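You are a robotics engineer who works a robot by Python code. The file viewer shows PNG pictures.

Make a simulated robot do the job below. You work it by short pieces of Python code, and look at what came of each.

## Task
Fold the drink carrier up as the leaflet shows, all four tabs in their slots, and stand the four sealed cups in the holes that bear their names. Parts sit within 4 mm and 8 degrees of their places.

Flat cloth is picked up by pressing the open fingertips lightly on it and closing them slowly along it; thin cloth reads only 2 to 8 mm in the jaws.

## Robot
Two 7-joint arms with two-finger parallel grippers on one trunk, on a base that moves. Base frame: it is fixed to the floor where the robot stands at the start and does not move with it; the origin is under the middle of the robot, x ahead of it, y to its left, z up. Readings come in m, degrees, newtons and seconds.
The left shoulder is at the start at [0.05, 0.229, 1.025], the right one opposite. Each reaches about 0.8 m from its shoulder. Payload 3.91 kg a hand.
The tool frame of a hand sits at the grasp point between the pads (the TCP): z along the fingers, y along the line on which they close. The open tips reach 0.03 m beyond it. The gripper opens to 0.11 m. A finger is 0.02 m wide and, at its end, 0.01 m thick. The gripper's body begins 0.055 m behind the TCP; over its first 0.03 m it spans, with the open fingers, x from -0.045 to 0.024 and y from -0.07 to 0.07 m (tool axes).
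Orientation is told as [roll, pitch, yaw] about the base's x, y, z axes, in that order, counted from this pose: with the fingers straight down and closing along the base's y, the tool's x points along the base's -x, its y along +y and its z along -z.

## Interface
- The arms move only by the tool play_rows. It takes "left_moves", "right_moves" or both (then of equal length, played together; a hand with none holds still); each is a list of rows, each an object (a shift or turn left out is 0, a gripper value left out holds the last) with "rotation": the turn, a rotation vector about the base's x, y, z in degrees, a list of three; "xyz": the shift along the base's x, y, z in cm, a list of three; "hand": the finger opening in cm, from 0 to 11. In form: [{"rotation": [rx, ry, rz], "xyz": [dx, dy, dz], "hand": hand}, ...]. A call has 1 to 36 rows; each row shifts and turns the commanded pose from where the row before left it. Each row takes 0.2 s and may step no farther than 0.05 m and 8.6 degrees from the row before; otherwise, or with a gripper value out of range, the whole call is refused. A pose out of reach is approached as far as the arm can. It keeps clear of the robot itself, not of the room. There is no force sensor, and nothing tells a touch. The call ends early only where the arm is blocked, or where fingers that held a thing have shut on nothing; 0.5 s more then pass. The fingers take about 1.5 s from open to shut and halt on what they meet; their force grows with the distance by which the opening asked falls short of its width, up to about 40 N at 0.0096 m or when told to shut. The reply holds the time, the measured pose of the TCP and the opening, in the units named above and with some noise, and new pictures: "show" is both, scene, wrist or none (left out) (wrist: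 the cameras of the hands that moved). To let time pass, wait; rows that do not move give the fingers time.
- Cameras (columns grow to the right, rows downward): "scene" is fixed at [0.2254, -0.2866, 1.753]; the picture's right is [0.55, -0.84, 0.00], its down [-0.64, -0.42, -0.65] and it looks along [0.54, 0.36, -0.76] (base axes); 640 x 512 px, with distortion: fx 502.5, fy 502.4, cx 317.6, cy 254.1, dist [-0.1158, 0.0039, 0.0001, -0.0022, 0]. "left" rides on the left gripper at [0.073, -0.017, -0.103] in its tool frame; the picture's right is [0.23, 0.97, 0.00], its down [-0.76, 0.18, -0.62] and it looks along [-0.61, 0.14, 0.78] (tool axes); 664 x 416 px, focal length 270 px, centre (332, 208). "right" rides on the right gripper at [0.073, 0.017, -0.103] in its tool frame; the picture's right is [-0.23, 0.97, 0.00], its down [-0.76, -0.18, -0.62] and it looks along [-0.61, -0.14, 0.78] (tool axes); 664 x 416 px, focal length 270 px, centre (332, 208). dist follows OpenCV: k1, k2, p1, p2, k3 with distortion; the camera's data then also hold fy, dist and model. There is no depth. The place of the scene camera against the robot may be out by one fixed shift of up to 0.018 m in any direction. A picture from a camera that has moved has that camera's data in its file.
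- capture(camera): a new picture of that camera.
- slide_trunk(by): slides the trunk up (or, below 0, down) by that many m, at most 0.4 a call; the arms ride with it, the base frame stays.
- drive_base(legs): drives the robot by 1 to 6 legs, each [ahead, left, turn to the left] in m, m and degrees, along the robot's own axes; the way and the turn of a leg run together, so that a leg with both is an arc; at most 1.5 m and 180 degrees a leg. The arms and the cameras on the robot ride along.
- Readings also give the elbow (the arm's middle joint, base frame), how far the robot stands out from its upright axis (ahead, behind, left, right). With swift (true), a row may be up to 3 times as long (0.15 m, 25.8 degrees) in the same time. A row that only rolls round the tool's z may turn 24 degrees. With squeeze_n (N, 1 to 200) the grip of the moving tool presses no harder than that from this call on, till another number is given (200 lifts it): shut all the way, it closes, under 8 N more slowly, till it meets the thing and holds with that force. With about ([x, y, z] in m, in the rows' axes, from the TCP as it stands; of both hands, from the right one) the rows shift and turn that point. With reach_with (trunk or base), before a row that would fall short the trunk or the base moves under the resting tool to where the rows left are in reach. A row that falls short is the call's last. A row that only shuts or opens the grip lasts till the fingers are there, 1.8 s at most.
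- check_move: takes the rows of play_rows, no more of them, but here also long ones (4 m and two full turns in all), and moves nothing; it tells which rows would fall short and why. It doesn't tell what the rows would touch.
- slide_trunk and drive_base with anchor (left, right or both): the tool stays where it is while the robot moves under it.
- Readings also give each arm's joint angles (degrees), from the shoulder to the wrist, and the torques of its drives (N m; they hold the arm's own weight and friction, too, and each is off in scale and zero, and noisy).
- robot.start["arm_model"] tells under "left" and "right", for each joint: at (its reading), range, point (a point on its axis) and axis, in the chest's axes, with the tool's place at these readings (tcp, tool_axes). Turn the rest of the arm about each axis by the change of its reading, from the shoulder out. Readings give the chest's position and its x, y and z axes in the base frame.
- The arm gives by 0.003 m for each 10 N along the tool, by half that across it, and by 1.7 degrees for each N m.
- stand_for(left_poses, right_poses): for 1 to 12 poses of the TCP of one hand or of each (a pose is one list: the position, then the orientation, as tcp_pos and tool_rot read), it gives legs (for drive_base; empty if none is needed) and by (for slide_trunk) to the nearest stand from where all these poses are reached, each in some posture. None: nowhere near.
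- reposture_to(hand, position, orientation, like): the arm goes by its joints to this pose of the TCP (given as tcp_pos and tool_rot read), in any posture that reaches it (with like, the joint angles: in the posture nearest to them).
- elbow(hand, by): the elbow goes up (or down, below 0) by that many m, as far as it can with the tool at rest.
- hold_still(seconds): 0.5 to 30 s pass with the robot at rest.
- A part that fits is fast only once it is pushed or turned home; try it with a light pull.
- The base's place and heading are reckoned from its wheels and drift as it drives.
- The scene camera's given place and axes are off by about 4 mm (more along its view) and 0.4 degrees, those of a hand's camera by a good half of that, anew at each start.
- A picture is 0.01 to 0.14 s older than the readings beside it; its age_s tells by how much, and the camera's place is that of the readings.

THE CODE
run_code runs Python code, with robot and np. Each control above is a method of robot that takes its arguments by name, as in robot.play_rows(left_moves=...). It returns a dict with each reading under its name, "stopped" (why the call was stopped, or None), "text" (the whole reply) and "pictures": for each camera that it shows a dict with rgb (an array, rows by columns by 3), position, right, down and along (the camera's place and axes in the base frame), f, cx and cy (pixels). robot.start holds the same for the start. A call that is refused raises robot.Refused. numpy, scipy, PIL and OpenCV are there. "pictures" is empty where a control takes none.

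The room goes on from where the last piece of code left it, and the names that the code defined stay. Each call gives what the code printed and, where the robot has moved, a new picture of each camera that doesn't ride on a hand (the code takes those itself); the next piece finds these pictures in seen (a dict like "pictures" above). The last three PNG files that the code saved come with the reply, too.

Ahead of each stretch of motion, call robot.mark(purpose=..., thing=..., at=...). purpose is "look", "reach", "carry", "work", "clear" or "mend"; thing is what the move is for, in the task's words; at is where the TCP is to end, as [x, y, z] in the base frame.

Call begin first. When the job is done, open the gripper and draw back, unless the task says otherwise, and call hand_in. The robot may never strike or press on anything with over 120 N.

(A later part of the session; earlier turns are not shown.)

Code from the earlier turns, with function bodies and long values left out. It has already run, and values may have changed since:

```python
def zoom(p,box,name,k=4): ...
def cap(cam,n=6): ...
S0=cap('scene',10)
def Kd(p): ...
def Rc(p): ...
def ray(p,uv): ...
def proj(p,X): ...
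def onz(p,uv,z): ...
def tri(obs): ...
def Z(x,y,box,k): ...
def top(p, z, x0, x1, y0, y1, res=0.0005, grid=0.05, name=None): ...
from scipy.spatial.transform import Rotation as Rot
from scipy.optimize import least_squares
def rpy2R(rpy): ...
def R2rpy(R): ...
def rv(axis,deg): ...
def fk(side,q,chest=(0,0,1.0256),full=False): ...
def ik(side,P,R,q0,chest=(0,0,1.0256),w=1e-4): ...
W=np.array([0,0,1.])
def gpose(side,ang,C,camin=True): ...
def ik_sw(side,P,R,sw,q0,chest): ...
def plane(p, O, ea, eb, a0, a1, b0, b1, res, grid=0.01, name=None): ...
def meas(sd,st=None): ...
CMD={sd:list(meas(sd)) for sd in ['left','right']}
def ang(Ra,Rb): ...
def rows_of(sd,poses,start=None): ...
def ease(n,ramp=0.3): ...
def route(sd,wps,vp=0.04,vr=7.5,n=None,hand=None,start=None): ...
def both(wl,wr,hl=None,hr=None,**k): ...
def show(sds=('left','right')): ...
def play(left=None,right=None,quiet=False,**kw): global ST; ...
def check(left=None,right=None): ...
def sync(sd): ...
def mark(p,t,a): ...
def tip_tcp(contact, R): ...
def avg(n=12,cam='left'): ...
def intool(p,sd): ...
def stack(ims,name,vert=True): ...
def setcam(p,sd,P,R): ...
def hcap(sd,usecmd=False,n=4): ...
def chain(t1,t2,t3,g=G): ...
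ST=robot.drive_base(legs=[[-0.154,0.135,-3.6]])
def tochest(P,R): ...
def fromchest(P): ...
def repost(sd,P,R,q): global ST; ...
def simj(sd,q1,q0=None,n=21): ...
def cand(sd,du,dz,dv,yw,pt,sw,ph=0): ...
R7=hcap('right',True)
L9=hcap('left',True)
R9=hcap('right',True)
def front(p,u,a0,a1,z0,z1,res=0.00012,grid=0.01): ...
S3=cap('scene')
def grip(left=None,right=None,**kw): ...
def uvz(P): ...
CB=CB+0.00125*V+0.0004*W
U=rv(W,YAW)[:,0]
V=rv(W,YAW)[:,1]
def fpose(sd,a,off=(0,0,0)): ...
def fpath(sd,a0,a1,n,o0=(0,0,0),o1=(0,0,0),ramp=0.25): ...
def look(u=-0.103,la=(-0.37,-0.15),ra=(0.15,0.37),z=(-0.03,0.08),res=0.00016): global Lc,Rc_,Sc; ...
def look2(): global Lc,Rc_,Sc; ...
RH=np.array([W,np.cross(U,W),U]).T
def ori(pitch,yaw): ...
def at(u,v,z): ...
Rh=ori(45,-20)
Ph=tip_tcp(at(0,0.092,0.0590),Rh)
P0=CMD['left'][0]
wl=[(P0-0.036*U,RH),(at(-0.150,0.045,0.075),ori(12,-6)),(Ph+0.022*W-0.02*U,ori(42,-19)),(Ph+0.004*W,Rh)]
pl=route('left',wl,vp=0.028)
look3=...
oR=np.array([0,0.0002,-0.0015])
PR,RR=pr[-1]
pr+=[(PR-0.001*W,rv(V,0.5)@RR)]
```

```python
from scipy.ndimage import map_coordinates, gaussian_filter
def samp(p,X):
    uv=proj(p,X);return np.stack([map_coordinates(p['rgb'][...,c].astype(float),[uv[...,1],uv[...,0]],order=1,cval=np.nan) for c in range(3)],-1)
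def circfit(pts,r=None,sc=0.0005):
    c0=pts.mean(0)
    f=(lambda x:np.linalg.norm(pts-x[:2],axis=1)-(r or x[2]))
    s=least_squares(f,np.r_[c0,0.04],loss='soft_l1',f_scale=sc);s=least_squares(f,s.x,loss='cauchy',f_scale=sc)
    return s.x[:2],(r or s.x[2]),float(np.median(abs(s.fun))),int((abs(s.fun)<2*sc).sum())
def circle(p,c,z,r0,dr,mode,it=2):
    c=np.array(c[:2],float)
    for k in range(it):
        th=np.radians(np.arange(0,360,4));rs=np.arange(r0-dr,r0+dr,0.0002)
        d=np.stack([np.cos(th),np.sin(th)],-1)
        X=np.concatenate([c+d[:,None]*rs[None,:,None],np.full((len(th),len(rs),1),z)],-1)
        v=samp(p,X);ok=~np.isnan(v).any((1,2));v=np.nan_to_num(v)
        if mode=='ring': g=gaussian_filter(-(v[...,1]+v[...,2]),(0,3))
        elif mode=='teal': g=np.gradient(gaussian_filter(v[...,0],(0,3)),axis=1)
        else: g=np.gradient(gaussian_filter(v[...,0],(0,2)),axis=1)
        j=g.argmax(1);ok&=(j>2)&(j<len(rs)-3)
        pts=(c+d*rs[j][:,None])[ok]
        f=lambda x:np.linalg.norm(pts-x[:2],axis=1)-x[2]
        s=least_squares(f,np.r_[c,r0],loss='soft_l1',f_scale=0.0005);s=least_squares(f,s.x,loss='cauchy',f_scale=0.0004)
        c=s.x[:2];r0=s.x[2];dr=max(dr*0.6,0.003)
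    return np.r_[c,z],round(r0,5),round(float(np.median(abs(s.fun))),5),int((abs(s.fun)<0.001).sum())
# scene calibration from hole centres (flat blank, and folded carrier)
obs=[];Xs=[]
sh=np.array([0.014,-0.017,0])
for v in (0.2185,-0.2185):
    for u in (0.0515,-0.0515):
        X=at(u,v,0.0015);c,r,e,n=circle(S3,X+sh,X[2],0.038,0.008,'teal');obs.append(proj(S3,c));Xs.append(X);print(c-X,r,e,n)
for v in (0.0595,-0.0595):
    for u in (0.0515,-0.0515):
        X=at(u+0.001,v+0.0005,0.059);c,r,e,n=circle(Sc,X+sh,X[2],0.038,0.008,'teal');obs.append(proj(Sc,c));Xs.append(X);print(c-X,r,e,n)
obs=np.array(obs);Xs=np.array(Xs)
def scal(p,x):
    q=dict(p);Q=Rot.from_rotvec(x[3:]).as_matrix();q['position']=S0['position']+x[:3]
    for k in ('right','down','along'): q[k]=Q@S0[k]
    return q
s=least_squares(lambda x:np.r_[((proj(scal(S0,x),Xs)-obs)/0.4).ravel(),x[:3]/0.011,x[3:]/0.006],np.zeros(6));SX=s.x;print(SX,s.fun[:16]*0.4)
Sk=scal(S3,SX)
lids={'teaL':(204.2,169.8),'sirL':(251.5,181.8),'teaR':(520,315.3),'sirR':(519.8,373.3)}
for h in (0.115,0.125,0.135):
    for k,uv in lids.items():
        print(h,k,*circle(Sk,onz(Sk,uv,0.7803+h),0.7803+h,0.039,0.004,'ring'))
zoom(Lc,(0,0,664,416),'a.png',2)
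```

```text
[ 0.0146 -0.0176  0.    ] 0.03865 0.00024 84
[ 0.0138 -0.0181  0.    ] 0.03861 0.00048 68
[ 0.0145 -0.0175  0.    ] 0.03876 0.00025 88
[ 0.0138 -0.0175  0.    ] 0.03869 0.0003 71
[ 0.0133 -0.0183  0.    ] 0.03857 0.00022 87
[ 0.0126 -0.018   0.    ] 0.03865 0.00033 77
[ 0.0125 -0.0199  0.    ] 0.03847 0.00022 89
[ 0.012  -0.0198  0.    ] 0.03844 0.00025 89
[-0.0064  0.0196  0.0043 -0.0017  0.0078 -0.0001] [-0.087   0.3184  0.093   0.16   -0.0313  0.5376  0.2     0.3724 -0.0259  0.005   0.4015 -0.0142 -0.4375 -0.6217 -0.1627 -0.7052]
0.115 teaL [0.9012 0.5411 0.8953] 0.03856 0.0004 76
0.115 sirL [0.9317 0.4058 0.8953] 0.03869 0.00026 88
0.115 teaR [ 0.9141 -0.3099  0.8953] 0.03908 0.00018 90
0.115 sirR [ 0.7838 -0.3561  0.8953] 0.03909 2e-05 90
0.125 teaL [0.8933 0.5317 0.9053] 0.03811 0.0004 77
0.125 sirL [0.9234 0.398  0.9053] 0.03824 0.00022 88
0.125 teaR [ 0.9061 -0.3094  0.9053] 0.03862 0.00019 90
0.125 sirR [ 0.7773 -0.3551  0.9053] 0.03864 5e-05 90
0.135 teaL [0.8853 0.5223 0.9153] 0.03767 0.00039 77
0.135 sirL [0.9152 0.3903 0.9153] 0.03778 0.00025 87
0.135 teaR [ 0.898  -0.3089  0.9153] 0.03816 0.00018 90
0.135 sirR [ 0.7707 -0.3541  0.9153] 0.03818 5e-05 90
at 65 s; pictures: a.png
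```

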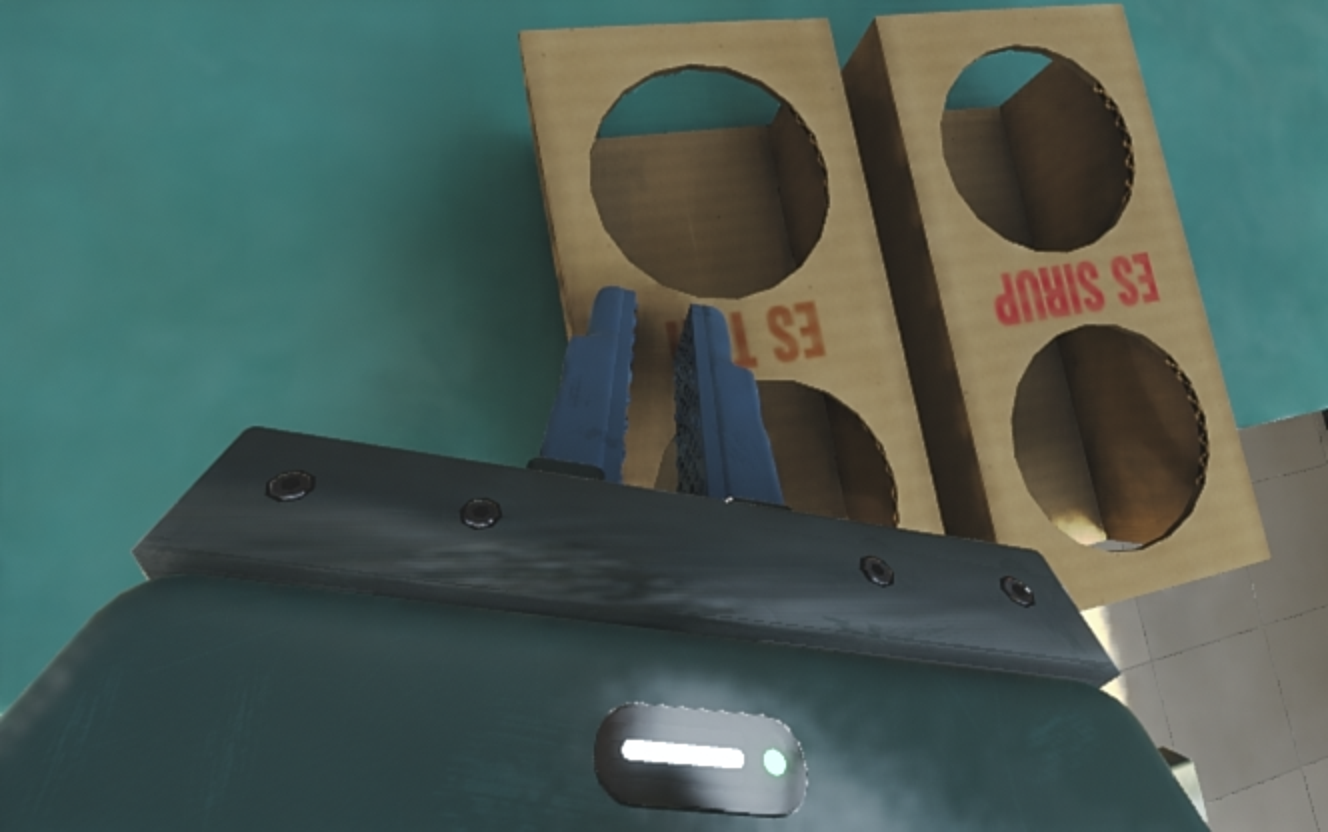

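```python
Xs[4:,2]-=0.002
s=least_squares(lambda x:np.r_[((proj(scal(S0,x),Xs)-obs)/0.4).ravel(),x[:3]/0.011,x[3:]/0.006],np.zeros(6));SX=s.x;print(SX,s.fun[:16]*0.4)
Sk=scal(S3,SX);ZT=0.7803
CUP={k:circle(Sk,onz(Sk,uv,ZT+0.125),ZT+0.125,0.039,0.004,'ring')[0] for k,uv in lids.items()};print(CUP)
def side(p,c,res=0.0003):
    d=c-p['position'];d[2]=0;d/=np.linalg.norm(d)
    return plane(p,[c[0],c[1],ZT],np.cross(d,W),W,-0.065,0.065,-0.01,0.15,res,0.01)
stack([side(L9,CUP['teaL']),side(L9,CUP['sirL']),side(R9,CUP['teaR']),side(R7,CUP['sirR'])],'a.png',False)
def cuppose(c,pitch,yaw): return np.array([c[0],c[1],ZT+0.123]),ori(pitch,yaw)
for bx in (0.17,0.22):
  for pitch in (40,50):
    print('base x',bx,'pitch',pitch)
    ch=np.array([bx,0.115,1.024]);Rb=rv(W,-3.5)
    for sd,c,yw in (('left',CUP['teaL'],10),('left',CUP['sirL'],0),('right',CUP['teaR'],-12),('right',CUP['sirR'],-15),('left',at(0.075+0.052,0.06,0),-15),('left',at(0.075-0.052,-0.06,0),-25)):
        P_,R_=cuppose(c,pitch,yw)
        q_,e=ik_sw(sd,Rb.T@(P_-ch),Rb.T@R_,80,np.array([90,30,-100,80,60,-45,-140.]),(0,0,0));print('  ',sd,c.round(2),q_.round(0),round(e,3))
```

```text
[-0.0075  0.017   0.0008  0.001   0.006   0.0007] [-0.0986  0.1589  0.0043 -0.035   0.0355  0.3687  0.1594  0.238   0.0357  0.2114  0.4264  0.134  -0.4217 -0.4563 -0.1944 -0.588 ]
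{'teaL': array([0.8929, 0.5319, 0.9053]), 'sirL': array([0.9229, 0.398 , 0.9053]), 'teaR': array([ 0.9046, -0.309 ,  0.9053]), 'sirR': array([ 0.7759, -0.3546,  0.9053])}
base x 0.17 pitch 40
   left [0.89 0.53 0.91] [  82.   52.  -75.   62.   62.  -49. -155.] 0.0
   left [0.92 0.4  0.91] [  84.   40.  -77.   60.   61.  -49. -154.] 0.0
   right [ 0.9  -0.31  0.91] [  86.   33.  -78.   45.   58.  -49. -149.] 0.0
   right [ 0.78 -0.35  0.91] [  76.   62.  -70.   86.   49.  -59. -134.] 0.0
   left [0.67 0.19 0.78] [  78.   44.  -77.  126.   40.  -78. -113.] 0.0
   left [0.56 0.07 0.78] [  80.   22.  -82.  134.   37.  -92. -100.] 0.0
base x 0.17 pitch 50
   left [0.89 0.53 0.91] [  87.   47.  -78.   51.   72.  -58. -164.] 0.0
   left [0.92 0.4  0.91] [  88.   34.  -79.   49.   71.  -58. -163.] 0.0
   right [ 0.9  -0.31  0.91] [  90.   25.  -80.   26.   70.  -56. -164.] 0.0
   right [ 0.78 -0.35  0.91] [  82.   58.  -74.   79.   60.  -66. -142.] 0.0
   left [0.67 0.19 0.78] [  82.   41.  -76.  120.   54.  -82. -118.] 0.0
   left [0.56 0.07 0.78] [  83.   21.  -79.  129.   51.  -93. -103.] 0.0
base x 0.22 pitch 40
   left [0.89 0.53 0.91] [  77.   62.  -71.   79.   58.  -52. -147.] 0.0
   left [0.92 0.4  0.91] [  81.   49.  -75.   78.   56.  -53. -144.] 0.0
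   right [ 0.9  -0.31  0.91] [  82.   45.  -76.   67.   51.  -55. -139.] 0.0
   right [ 0.78 -0.35  0.91] [  68.   70.  -63.   99.   48.  -62. -131.] 0.0
   left [0.67 0.19 0.78] [  77.   44.  -77.  135.   39.  -85. -107.] 0.0
   left [0.56 0.07 0.78] [  80.   17.  -83.  140.   36. -102.  -93.] 0.0
base x 0.22 pitch 50
   left [0.89 0.53 0.91] [  84.   58.  -75.   71.   67.  -61. -155.] 0.0
   left [0.92 0.4  0.91] [  85.   45.  -77.   70.   66.  -62. -152.] 0.0
   right [ 0.9  -0.31  0.91] [  87.   41.  -78.   57.   63.  -62. -148.] 0.0
   right [ 0.78 -0.35  0.91] [  78.   67.  -69.   92.   59.  -69. -138.] 0.0
   left [0.67 0.19 0.78] [  81.   42.  -75.  130.   53.  -87. -111.] 0.0
   left [0.56 0.07 0.78] [  83.   16.  -79.  136.   51. -101.  -95.] 0.0
at 65 s; pictures: a.png
```

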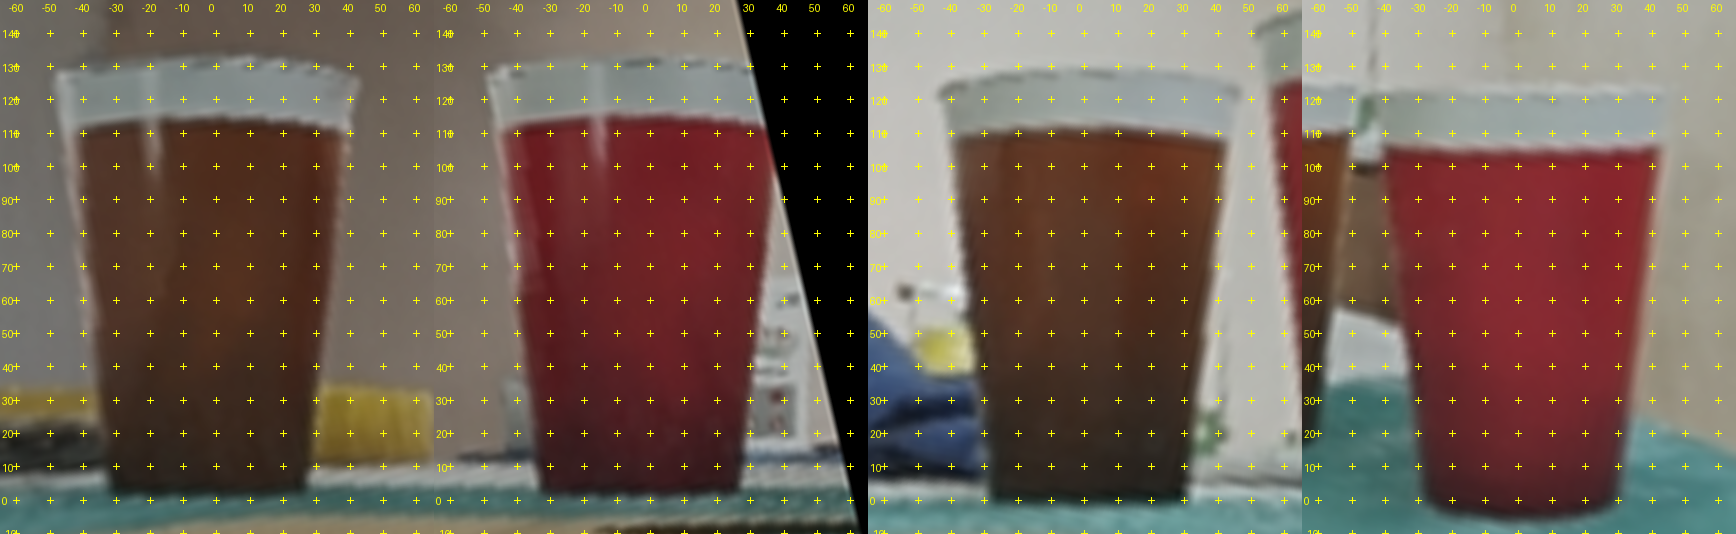

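```python
Rh2=ori(42,-18)
SL=0.070
Ph2=tip_tcp(at(SL-0.005,0.0005,0.0575),Rh2)
play(left=route('left',[(Ph+0.012*W,Rh)],vp=0.012,hand=1.8),quiet=True)
mv=both([(Ph2+0.008*W,Rh2)],[(PR-0.0003*W+SL*U,rv(V,0.2)@RR)],vp=0.016)
if check(left=mv['left']+[(Ph2-0.008*W,Rh2)],right=mv['right']+[mv['right'][-1]]):
    mark('carry','drink carrier',mv['right'][-1][0])
    play(**mv)
    Lc=hcap('left',True);Rc_=hcap('right')
    front(Rc_,-0.103+SL,-0.13,0.14,-0.02,0.12,0.0002).save('a.png')
    zoom(Lc,(0,0,664,416),'b.png',2)
```

```text
every row is in reach
t 67.7 stopped None base [-0.1494, 0.1422, -3.5] chest [-0.1507, 0.1389, 1.0261]
left [0.5874 0.1373 0.8741] [-0.2, 47.8, 158.4] open 0.0179 | err mm [ 0.1  0.9 -0.8] deg [0.2  0.14 0.2 ]
   q [91.2, 9.2, -98.7, 48.8, 72.5, -41.1, -147.0] tq [15.16, 1.48, 7.19, 0.95, -0.57, 0.51, 0.05] elbow [0.2215, 0.3757, 1.029]
right [0.5001 0.1288 0.8141] [-16.5, 89.8, 160.1] open 0.0018 | err mm [-0.3  1.   1.1] deg [0.07 0.19 0.25]
   q [72.1, 3.1, -104.8, 68.0, -19.0, -70.7, -67.9] tq [15.04, -1.81, 5.49, 0.85, -0.68, -0.34, -0.11] elbow [0.177, -0.1063, 0.9252]
at 68 s; pictures: scene, a.png, b.png
```

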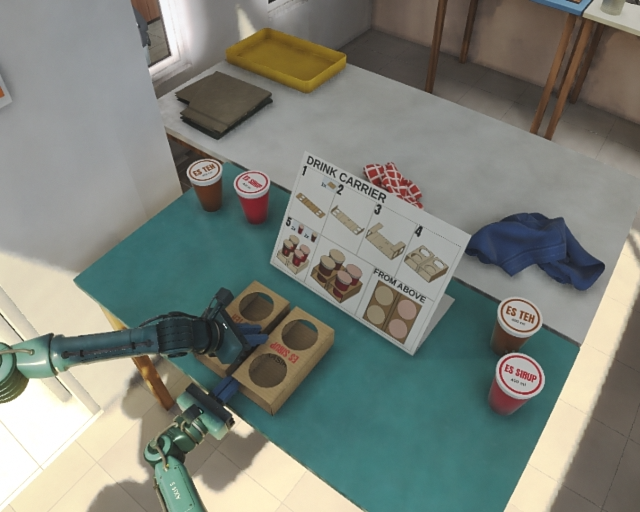

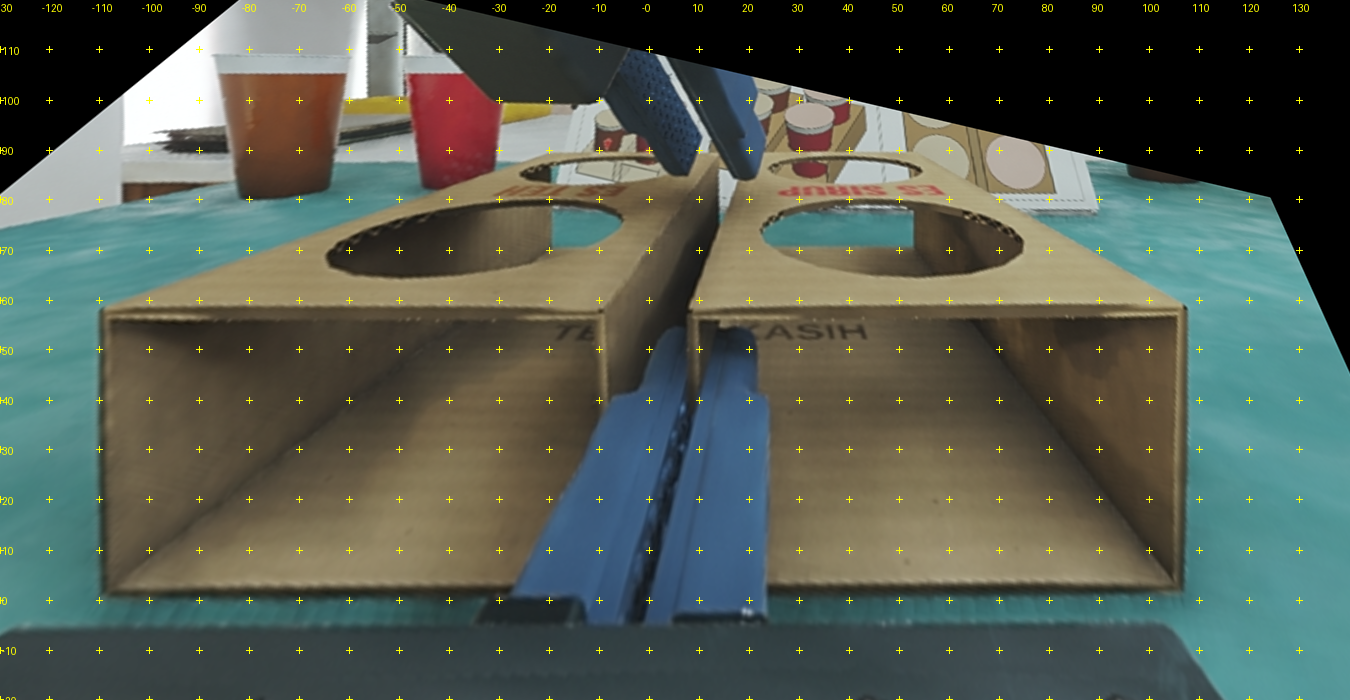

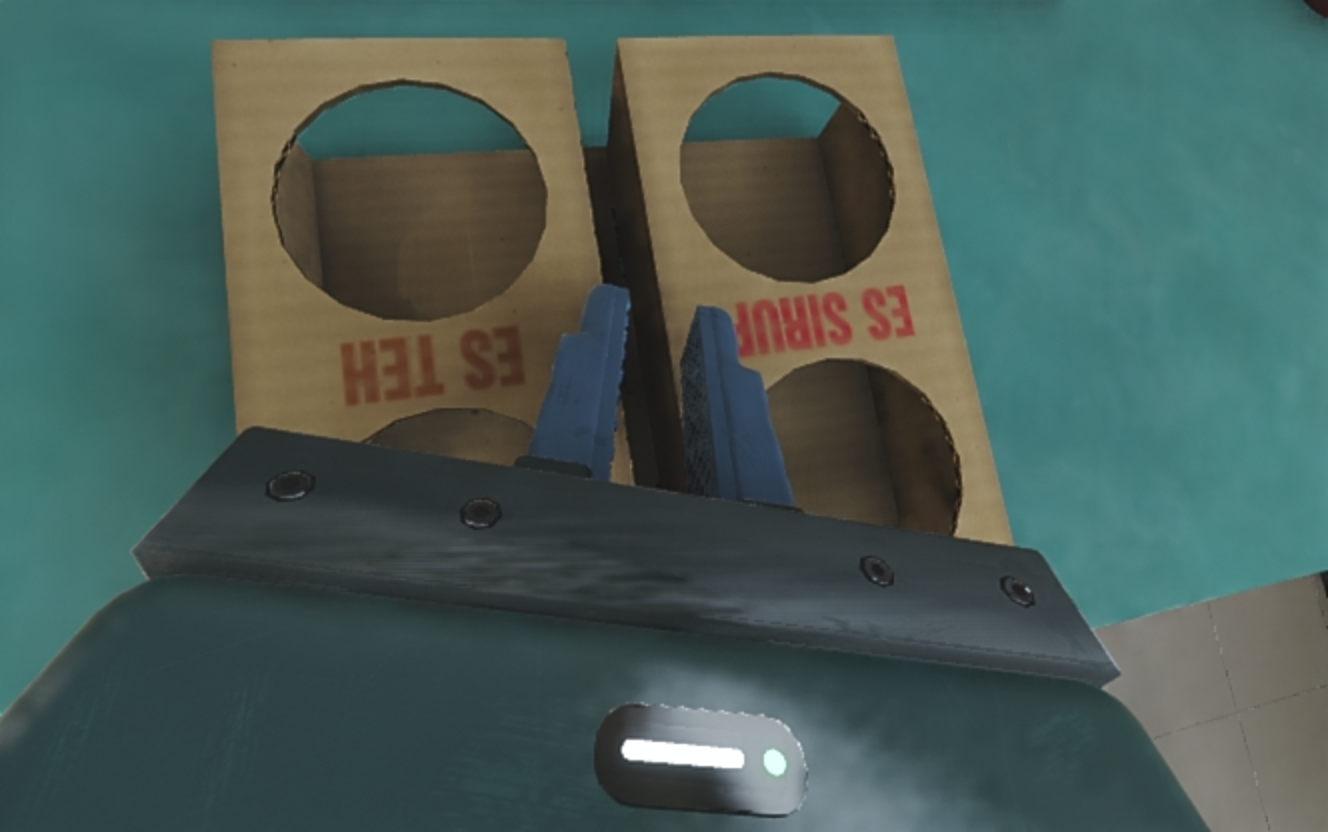

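```python
mark('work','drink carrier',Ph2)
play(left=route('left',[(Ph2-0.008*W,Rh2)],vp=0.005))
mark('clear','drink carrier',CMD['right'][0]-0.05*U)
grip(right=0.85)
Lc=hcap('left');Rc_=hcap('right')
front(Rc_,-0.103+SL,-0.13,0.14,-0.02,0.12,0.0002).save('a.png')
b=dict(Lc);b['rgb']=(255*(Lc['rgb']/255.)**0.55).astype(np.uint8)
plane(b,at(SL,0,0.0015),-V,U,-0.08,0.08,-0.05,0.13,0.00018,0.02,'b.png')
```

```text
t 68.9 stopped None base [-0.1493, 0.1422, -3.5] chest [-0.1523, 0.1391, 1.0254]
left [0.5879 0.1363 0.8677] [-0.2, 49.0, 158.2] open 0.0179 | err mm [ 0.6 -0.1  8.8] deg [-0.25 -0.98 -0.  ]
   q [90.2, 9.1, -98.8, 48.7, 70.9, -39.5, -146.0] tq [7.2, 0.84, 1.68, 0.96, 0.39, -0.89, 0.01] elbow [0.2227, 0.3762, 1.0229]
t 70.3 stopped None base [-0.1494, 0.1422, -3.5] chest [-0.1527, 0.139, 1.0252]
right [0.4993 0.1286 0.8131] [-67.1, 89.9, 109.5] open 0.0084 | err mm [-1.1  0.8  0.1] deg [0.09 0.03 0.25]
   q [71.9, 3.0, -104.9, 67.5, -19.2, -70.5, -67.6] tq [14.19, -1.74, 4.85, 0.6, -1.02, -0.35, 0.06] elbow [0.1788, -0.1082, 0.9229]
at 70 s; pictures: scene, a.png, b.png
```

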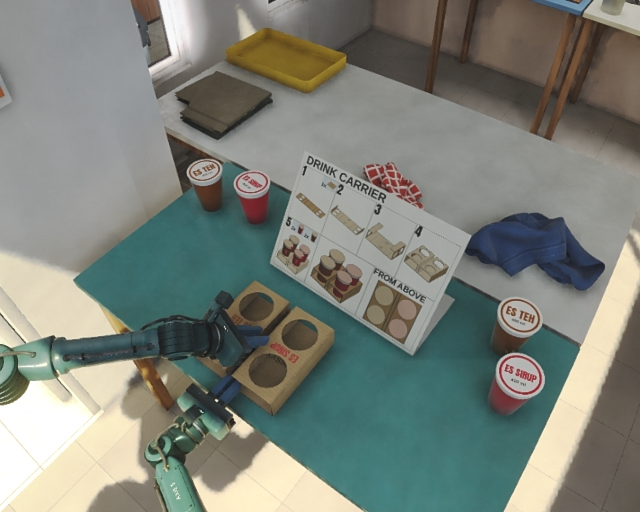

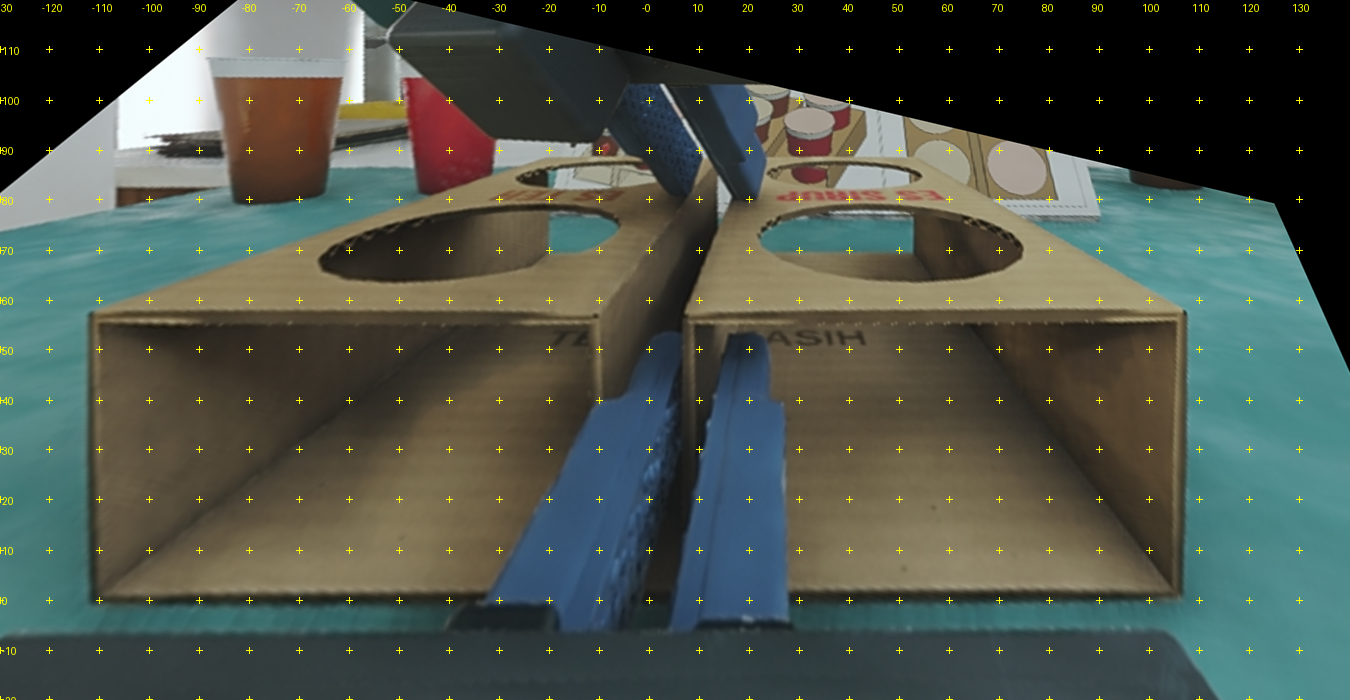

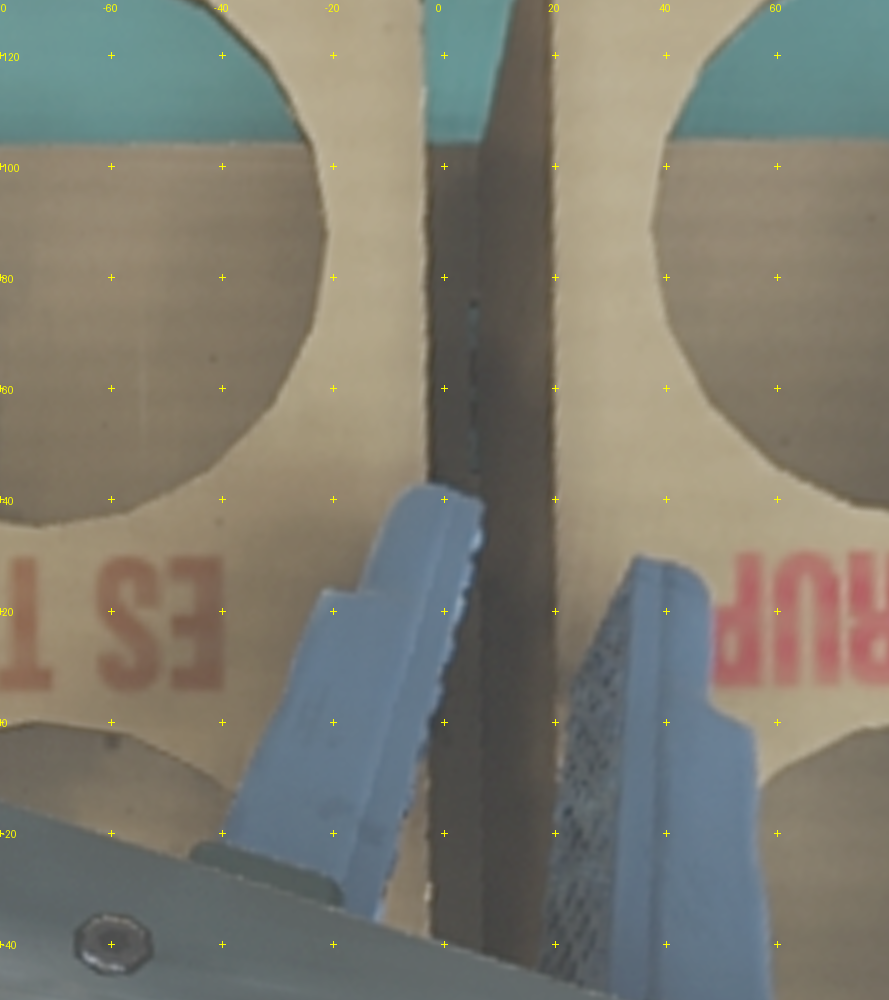

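```python
mark('clear','drink carrier',CMD['right'][0]-0.05*U)
pl=route('left',[(Ph2+0.05*W,Rh2)],n=7)
pr=route('right',[(CMD['right'][0]-0.05*U,CMD['right'][1])],n=7)
play(left=pl,right=pr)
Lc=hcap('left',True);Rc_=hcap('right',True);Sc=cap('scene',8)
front(Rc_,-0.102+SL,-0.13,0.13,-0.02,0.09,0.00018).save('a.png')
b=dict(Lc);b['rgb']=(255*(Lc['rgb']/255.)**0.6).astype(np.uint8)
plane(b,at(SL,0,0.0575),-V,U,-0.13,0.13,-0.12,0.12,0.00022,0.02,'b.png')
Lfold,Rfold,Sfold=Lc,Rc_,Sc
```

```text
t 72.7 stopped None base [-0.1494, 0.1422, -3.5] chest [-0.1512, 0.1399, 1.0245]
left [0.5871 0.1366 0.9169] [-0.2, 47.9, 158.3] open 0.0179 | err mm [-0.2  0.2 -0. ] deg [0.16 0.04 0.1 ]
   q [95.2, 9.2, -97.7, 48.8, 76.0, -44.6, -149.4] tq [14.77, 0.87, 7.19, 0.5, -0.45, 0.46, 0.03] elbow [0.2196, 0.3767, 1.0476]
right [0.4502 0.1317 0.8126] [-22.6, 89.9, 154.0] open 0.0084 | err mm [-0.3  0.7 -0.4] deg [0.04 0.09 0.25]
   q [70.9, 6.6, -105.3, 80.6, -20.3, -80.1, -70.1] tq [14.3, -0.43, 6.13, 0.95, -0.93, -0.44, -0.06] elbow [0.1753, -0.1272, 0.9169]
at 73 s; pictures: scene, a.png, b.png
```

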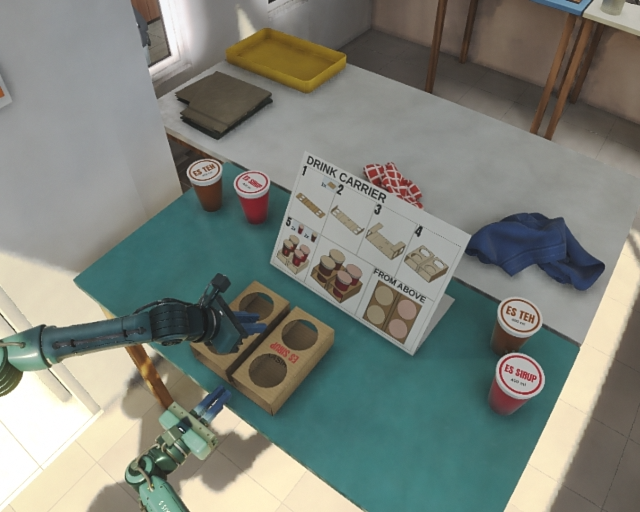

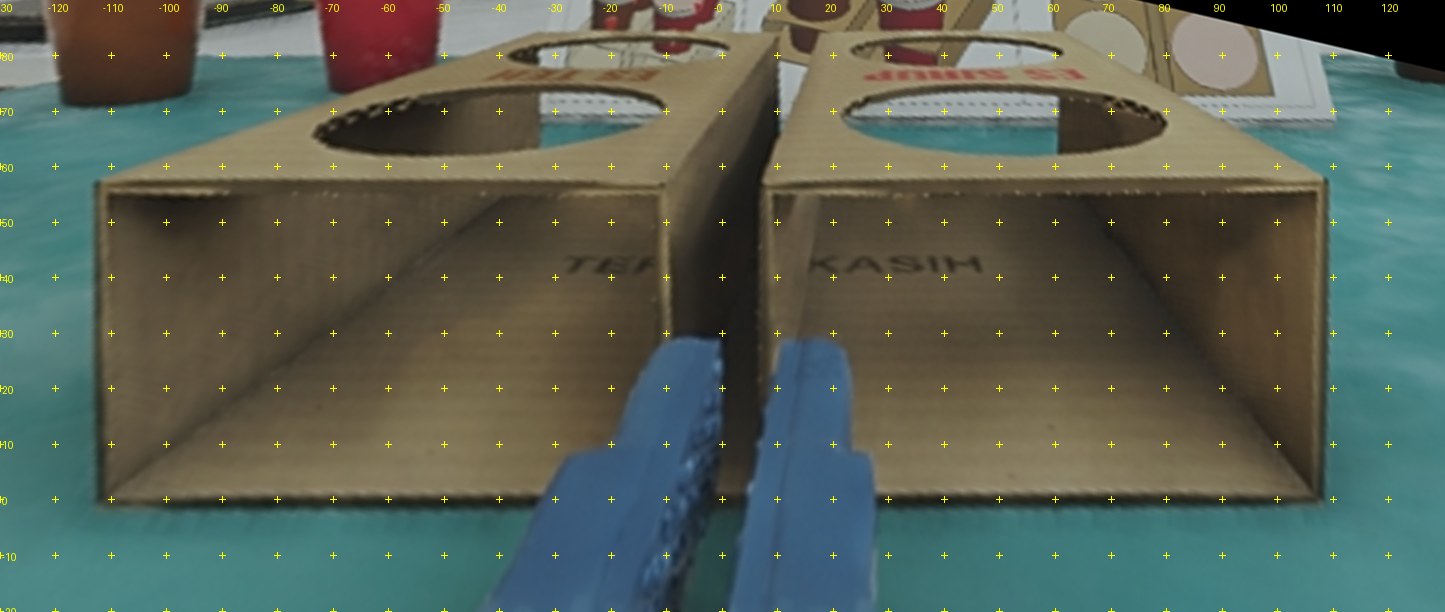

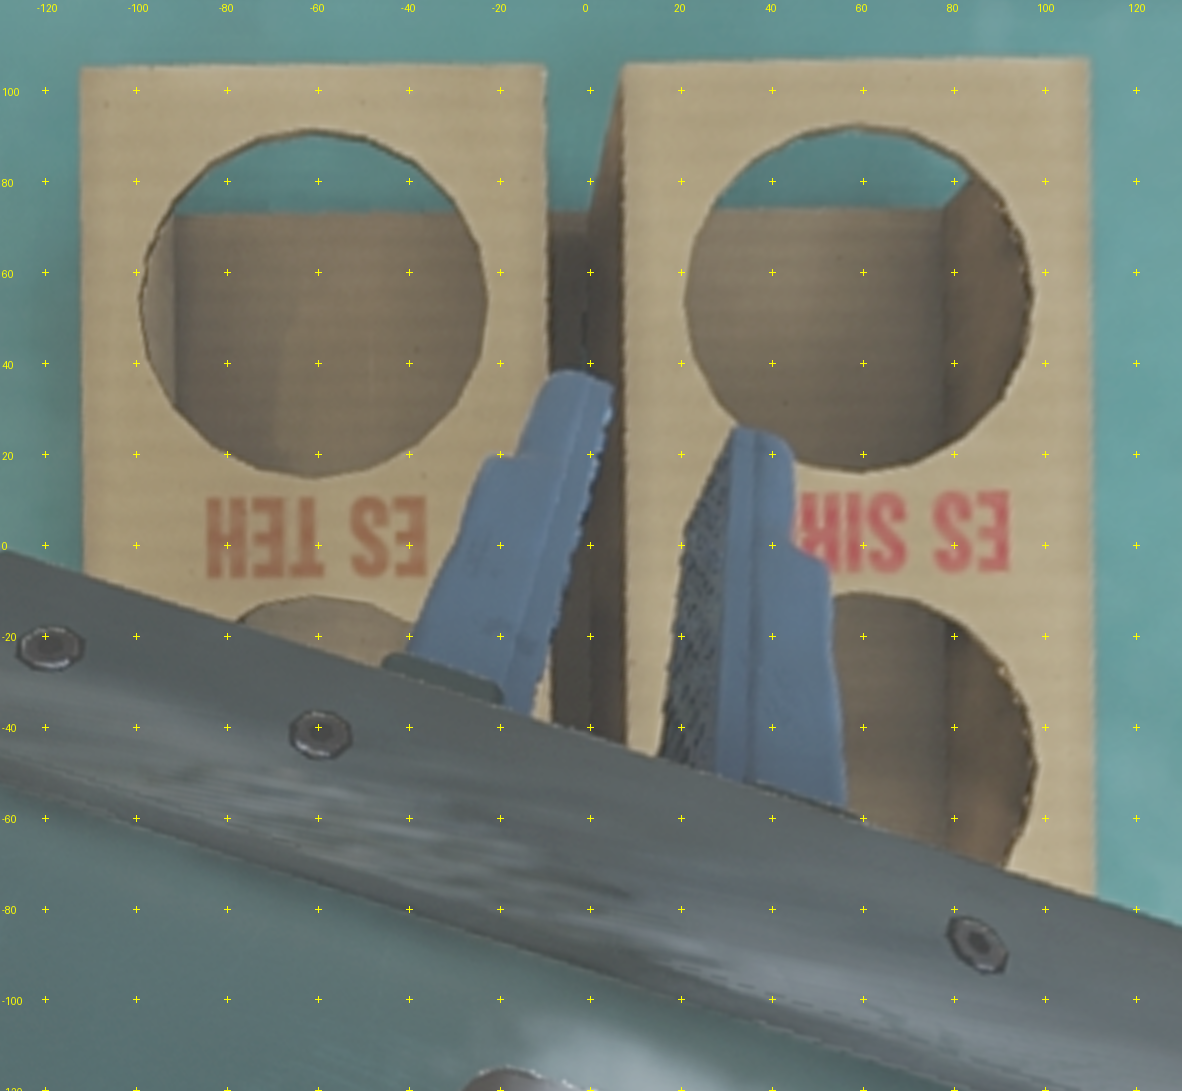

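```python
PIT=42
def gcup(c,yaw,back=0.0,up=0.0):
    R=ori(PIT,yaw);return np.array([c[0],c[1],ZT+0.121+up])-(0.008+back)*R[:,2],R
hd=ST['robot x, y, heading'][2];leg=np.array([0.33,-0.008,0]);dW=rv(W,hd)@leg
gl=gcup(CUP['teaL'],8,0.075,0.012);gr=gcup(CUP['sirR'],-15,0.05,0.03)
tl=(gl[0]-dW,gl[1]);tr=(gr[0]-dW,gr[1]);print(tl[0],tr[0])
Pr0=CMD['right'][0]
mv=both([tl],[(Pr0-0.09*V+0.045*W-0.005*U,ori(10,-3)),tr],11,11)
mv['right']=[(p[0],p[1],None if i<3 else 11) for i,p in enumerate(mv['right'])]
if check(**mv):
    mark('reach','ES TEH cup',gcup(CUP['teaL'],8)[0])
    if play(**mv):
        pre={sd:(CMD[sd][0].copy(),CMD[sd][1].copy()) for sd in CMD};b0=np.array(ST['robot x, y, heading'])
        print(ST['stands out'])
        if ST['left_elbow'][1]<0.69:
            ST=robot.drive_base(legs=[[0.33,-0.008,0]])
            b1=np.array(ST['robot x, y, heading']);Q=rv(W,b1[2]-b0[2])
            for sd in CMD: CMD[sd]=[np.r_[b1[:2],0]+Q@(pre[sd][0]-np.r_[b0[:2],0]),Q@pre[sd][1]]
            show()
            Lc=hcap('left',True);Rc_=hcap('right',True);Sc=cap('scene',8)
            zoom(Lc,(0,0,664,416),'a.png',2);zoom(Rc_,(0,0,664,416),'b.png',2)
```

```text
[0.5025 0.5553 0.9688] [ 0.4062 -0.3127  0.9701]
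every row is in reach
t 77.3 stopped None base [-0.1494, 0.1422, -3.5] chest [-0.1519, 0.1401, 1.0238]
left [0.502  0.557  0.9676] [-0.2, 47.6, -175.9] open 0.11 | err mm [-0.5  1.7 -1.2] deg [ 0.1   0.41 -0.1 ]
   q [107.4, 64.5, -101.5, 81.2, 74.3, -52.5, -149.3] tq [10.89, -2.48, 9.84, 0.94, -0.57, 0.44, 0.04] elbow [0.0754, 0.6295, 1.0648]
right [ 0.4049 -0.3126  0.97  ] [-0.5, 48.1, 161.1] open 0.1101 | err mm [-1.3  0.1 -0.1] deg [ 0.28 -0.2   0.12]
   q [99.3, 68.9, -88.6, 98.2, 59.7, -65.8, -130.0] tq [10.16, -1.91, 6.58, -0.42, -0.53, 0.44, -0.05] elbow [-0.002, -0.381, 1.0455]
[0.664, 0.295, 0.56, 0.571]
t 79.7 stopped None base [0.1732, 0.1114, -3.6] chest [0.1751, 0.1104, 1.0242]
left [0.8254 0.5289 0.9684] [0.0, 47.7, -175.6] open 0.11 | err mm [-0.4  5.5 -0.4] deg [-0.02  0.3   0.15]
   q [107.4, 64.5, -101.5, 81.2, 74.2, -52.4, -149.3] tq [10.48, -2.82, 9.7, 0.87, -0.48, 0.48, 0.01] elbow [0.3997, 0.5941, 1.0658]
right [ 0.731  -0.3396  0.9695] [-0.5, 48.1, 161.2] open 0.1101 | err mm [ 3.   4.9 -0.6] deg [ 0.28 -0.2   0.32]
   q [99.3, 68.9, -88.6, 98.2, 59.7, -65.8, -130.0] tq [10.18, -1.05, 6.6, -0.27, -0.63, 0.42, 0.0] elbow [0.3241, -0.41, 1.047]
at 80 s; pictures: scene, a.png, b.png
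```

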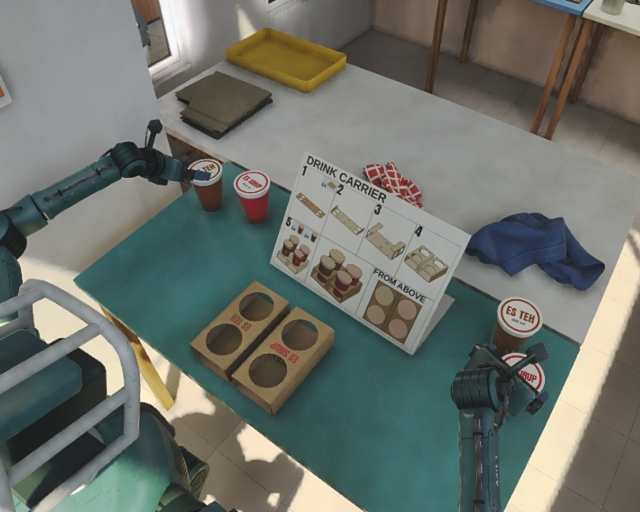

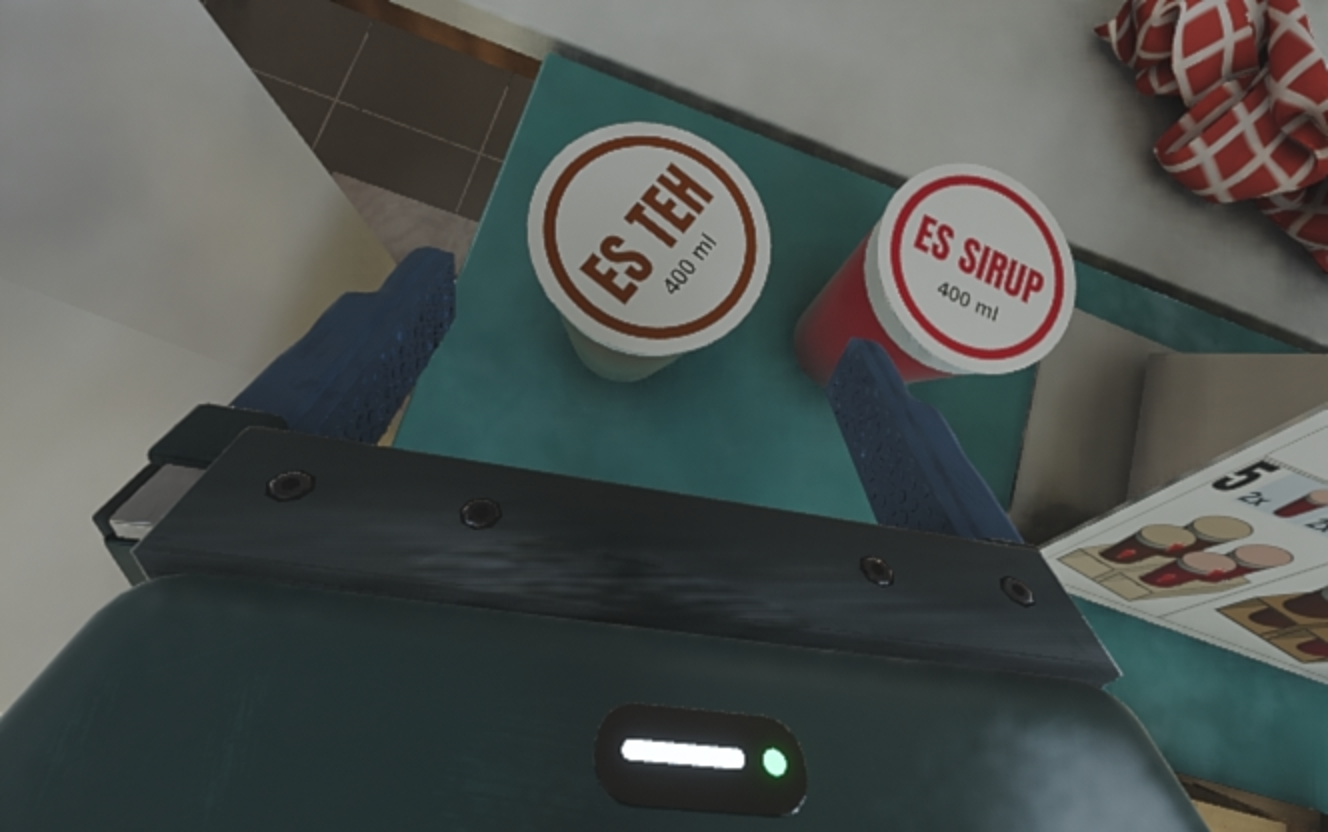

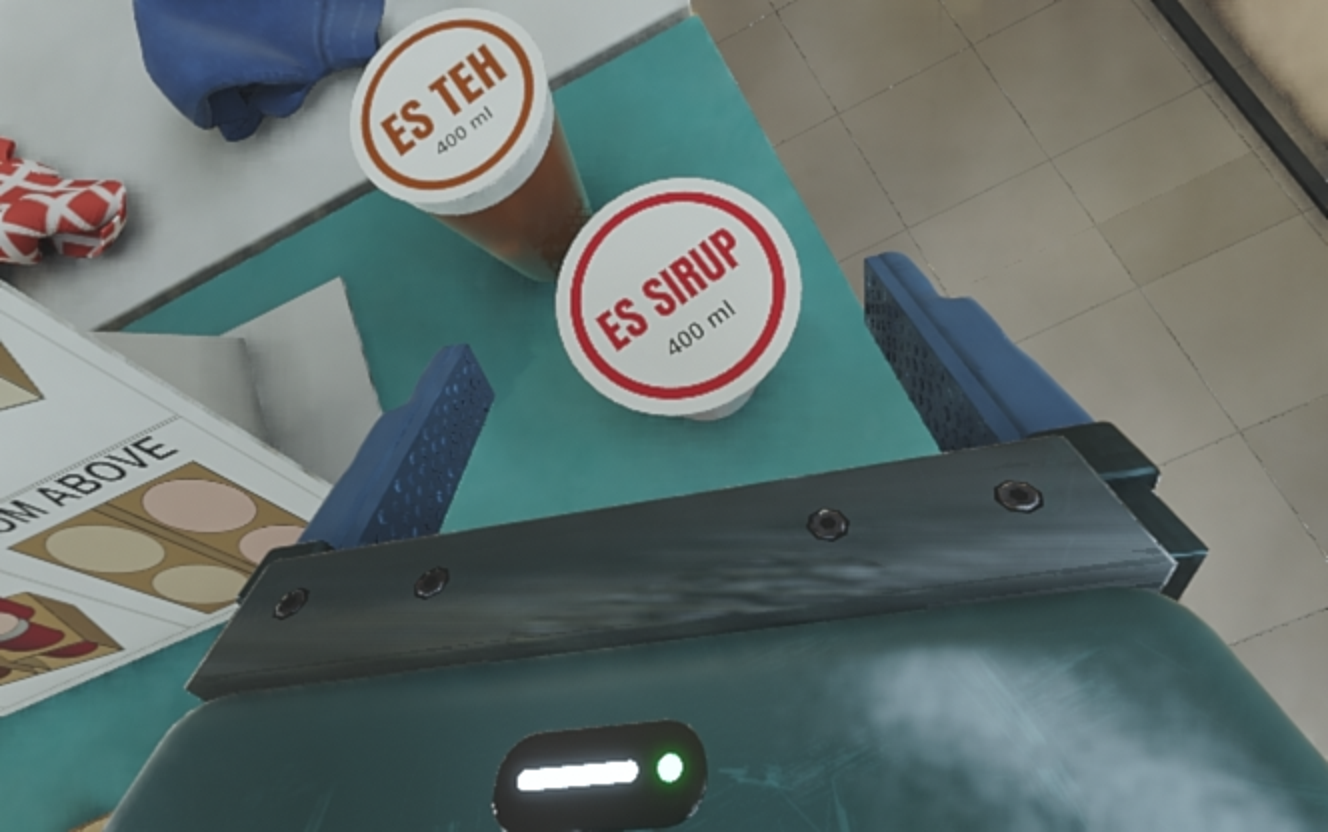

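```python
Lc=hcap('left');Rc_=hcap('right')
Q=rv(W,0.12);c0=np.array([-0.1519,0.1401,0]);c1_=np.array([0.1751,0.1104,0])
for sd,p in (('left',Lc),('right',Rc_)):
    e=c1_+Q@(pre[sd][0]-c0);print(sd,e,p['tcp'])
    CMD[sd]=[np.r_[((e+2*p['tcp'])/3)[:2],e[2]],Q@pre[sd][1]]
ZL=ZT+0.124
CUPH={}
for k,p,uv in (('teaL',Lc,(325,119)),('sirL',Lc,(488,134)),('teaR',Rc_,(224,52)),('sirR',Rc_,(339,148))):
    r=circle(p,onz(p,uv,ZL),ZL,0.0385,0.005,'ring');CUPH[k]=r[0]
    cs=circle(Sk,CUP[k],ZL,0.039,0.004,'ring')[0]
    print(k,*r,'scene',cs,'diff',r[0]-cs)
Sk2=scal(Sc,SX);HOLE={}
for nm,u,v in (('farL',1,1),('farR',1,-1),('nearL',-1,1),('nearR',-1,-1)):
    X=at(SL+0.002+0.0515*u,0.0595*v+0.001,0.0575)
    r=circle(Sk2,X,X[2],0.038,0.006,'teal');HOLE[nm]=r[0];print(nm,uvz(r[0]),r[1:],uvz(X))
```

```text
left [0.8286 0.527  0.9688] [0.8253 0.5284 0.9677]
right [ 0.7342 -0.3412  0.9701] [ 0.7312 -0.3398  0.9702]
teaL [0.8978 0.5364 0.9043] 0.03794 1e-05 90 scene [0.8937 0.5328 0.9043] diff [0.0041 0.0036 0.    ]
sirL [0.9274 0.4032 0.9043] 0.03797 0.0 90 scene [0.9238 0.3988 0.9043] diff [0.0036 0.0044 0.    ]
teaR [ 0.9085 -0.3113  0.9043] 0.03809 0.0 90 scene [ 0.9054 -0.309   0.9043] diff [ 0.0031 -0.0023  0.    ]
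sirR [ 0.7815 -0.3569  0.9043] 0.03807 1e-05 90 scene [ 0.7766 -0.3547  0.9043] diff [ 0.0048 -0.0021  0.    ]
farL [121.7  62.8  57.5] (np.float64(0.03859), 0.00035, 88) [123.5  60.5  57.5]
farR [122.4 -58.1  57.5] (np.float64(0.03852), 0.00034, 85) [123.5 -58.5  57.5]
nearL [18.2 62.1 57.5] (np.float64(0.03841), 0.00023, 89) [20.5 60.5 57.5]
nearR [ 18.7 -58.5  57.5] (np.float64(0.03839), 0.00021, 89) [ 20.5 -58.5  57.5]
at 80 s; pictures: none, as the robot has not moved
```

```python
gl=gcup(CUPH['teaL'],8,up=-0.002);gr=gcup(CUPH['sirR'],-15,up=-0.002)
mv=both([gl],[gr],vp=0.02)
if check(**mv):
    mark('reach','ES TEH cup and ES SIRUP cup',gl[0])
    play(**mv)
    def lid(sd,p,z=None,r0=0.0381):
        c=p['tcp']+0.008*p['R'][:,2]+0.004*W
        z=c[2]
        for i in range(3):
            cc,r,e,n=circle(p,c,z,r0,0.006 if i==0 else 0.004,'ring')
            c=p['position']+(cc-p['position'])*r0/r;z=c[2]
        return c,e,n
    Lc=hcap('left',True);Rc_=hcap('right',True)
    for sd,p in (('left',Lc),('right',Rc_)):
        c,e,n=lid(sd,p);print(sd,c,e,n,'tool',p['R'].T@(c-p['tcp']))
    zoom(Lc,(0,0,664,416),'a.png',1.5);zoom(Rc_,(0,0,664,416),'b.png',1.5)
```

```text
every row is in reach
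t 82.1 stopped None base [0.1739, 0.1104, -3.3] chest [0.1755, 0.1103, 1.0242]
left [0.8902 0.5362 0.9053] [0.0, 47.7, -175.6] open 0.11 | err mm [-1.6  0.2  0.6] deg [-0.02  0.3   0.05]
   q [96.6, 53.1, -100.5, 60.7, 79.3, -41.8, -157.3] tq [12.3, -0.33, 8.64, 0.74, -0.34, 0.5, 0.0] elbow [0.4542, 0.5638, 1.0415]
right [ 0.7743 -0.353   0.9059] [-0.5, 48.1, 161.2] open 0.1101 | err mm [-1.5  2.   1.2] deg [ 0.28 -0.2   0.22]
   q [91.6, 63.4, -90.6, 87.6, 55.8, -55.5, -129.6] tq [12.17, 0.28, 6.67, 0.08, -0.61, 0.3, -0.07] elbow [0.3511, -0.3962, 1.0249]
left [0.8998 0.5362 0.904 ] 1e-05 72 tool [0.0053 0.0004 0.0072]
right [ 0.7826 -0.3579  0.9025] 3e-05 80 tool [0.0034 0.0013 0.0082]
at 82 s; pictures: scene, a.png, b.png
```

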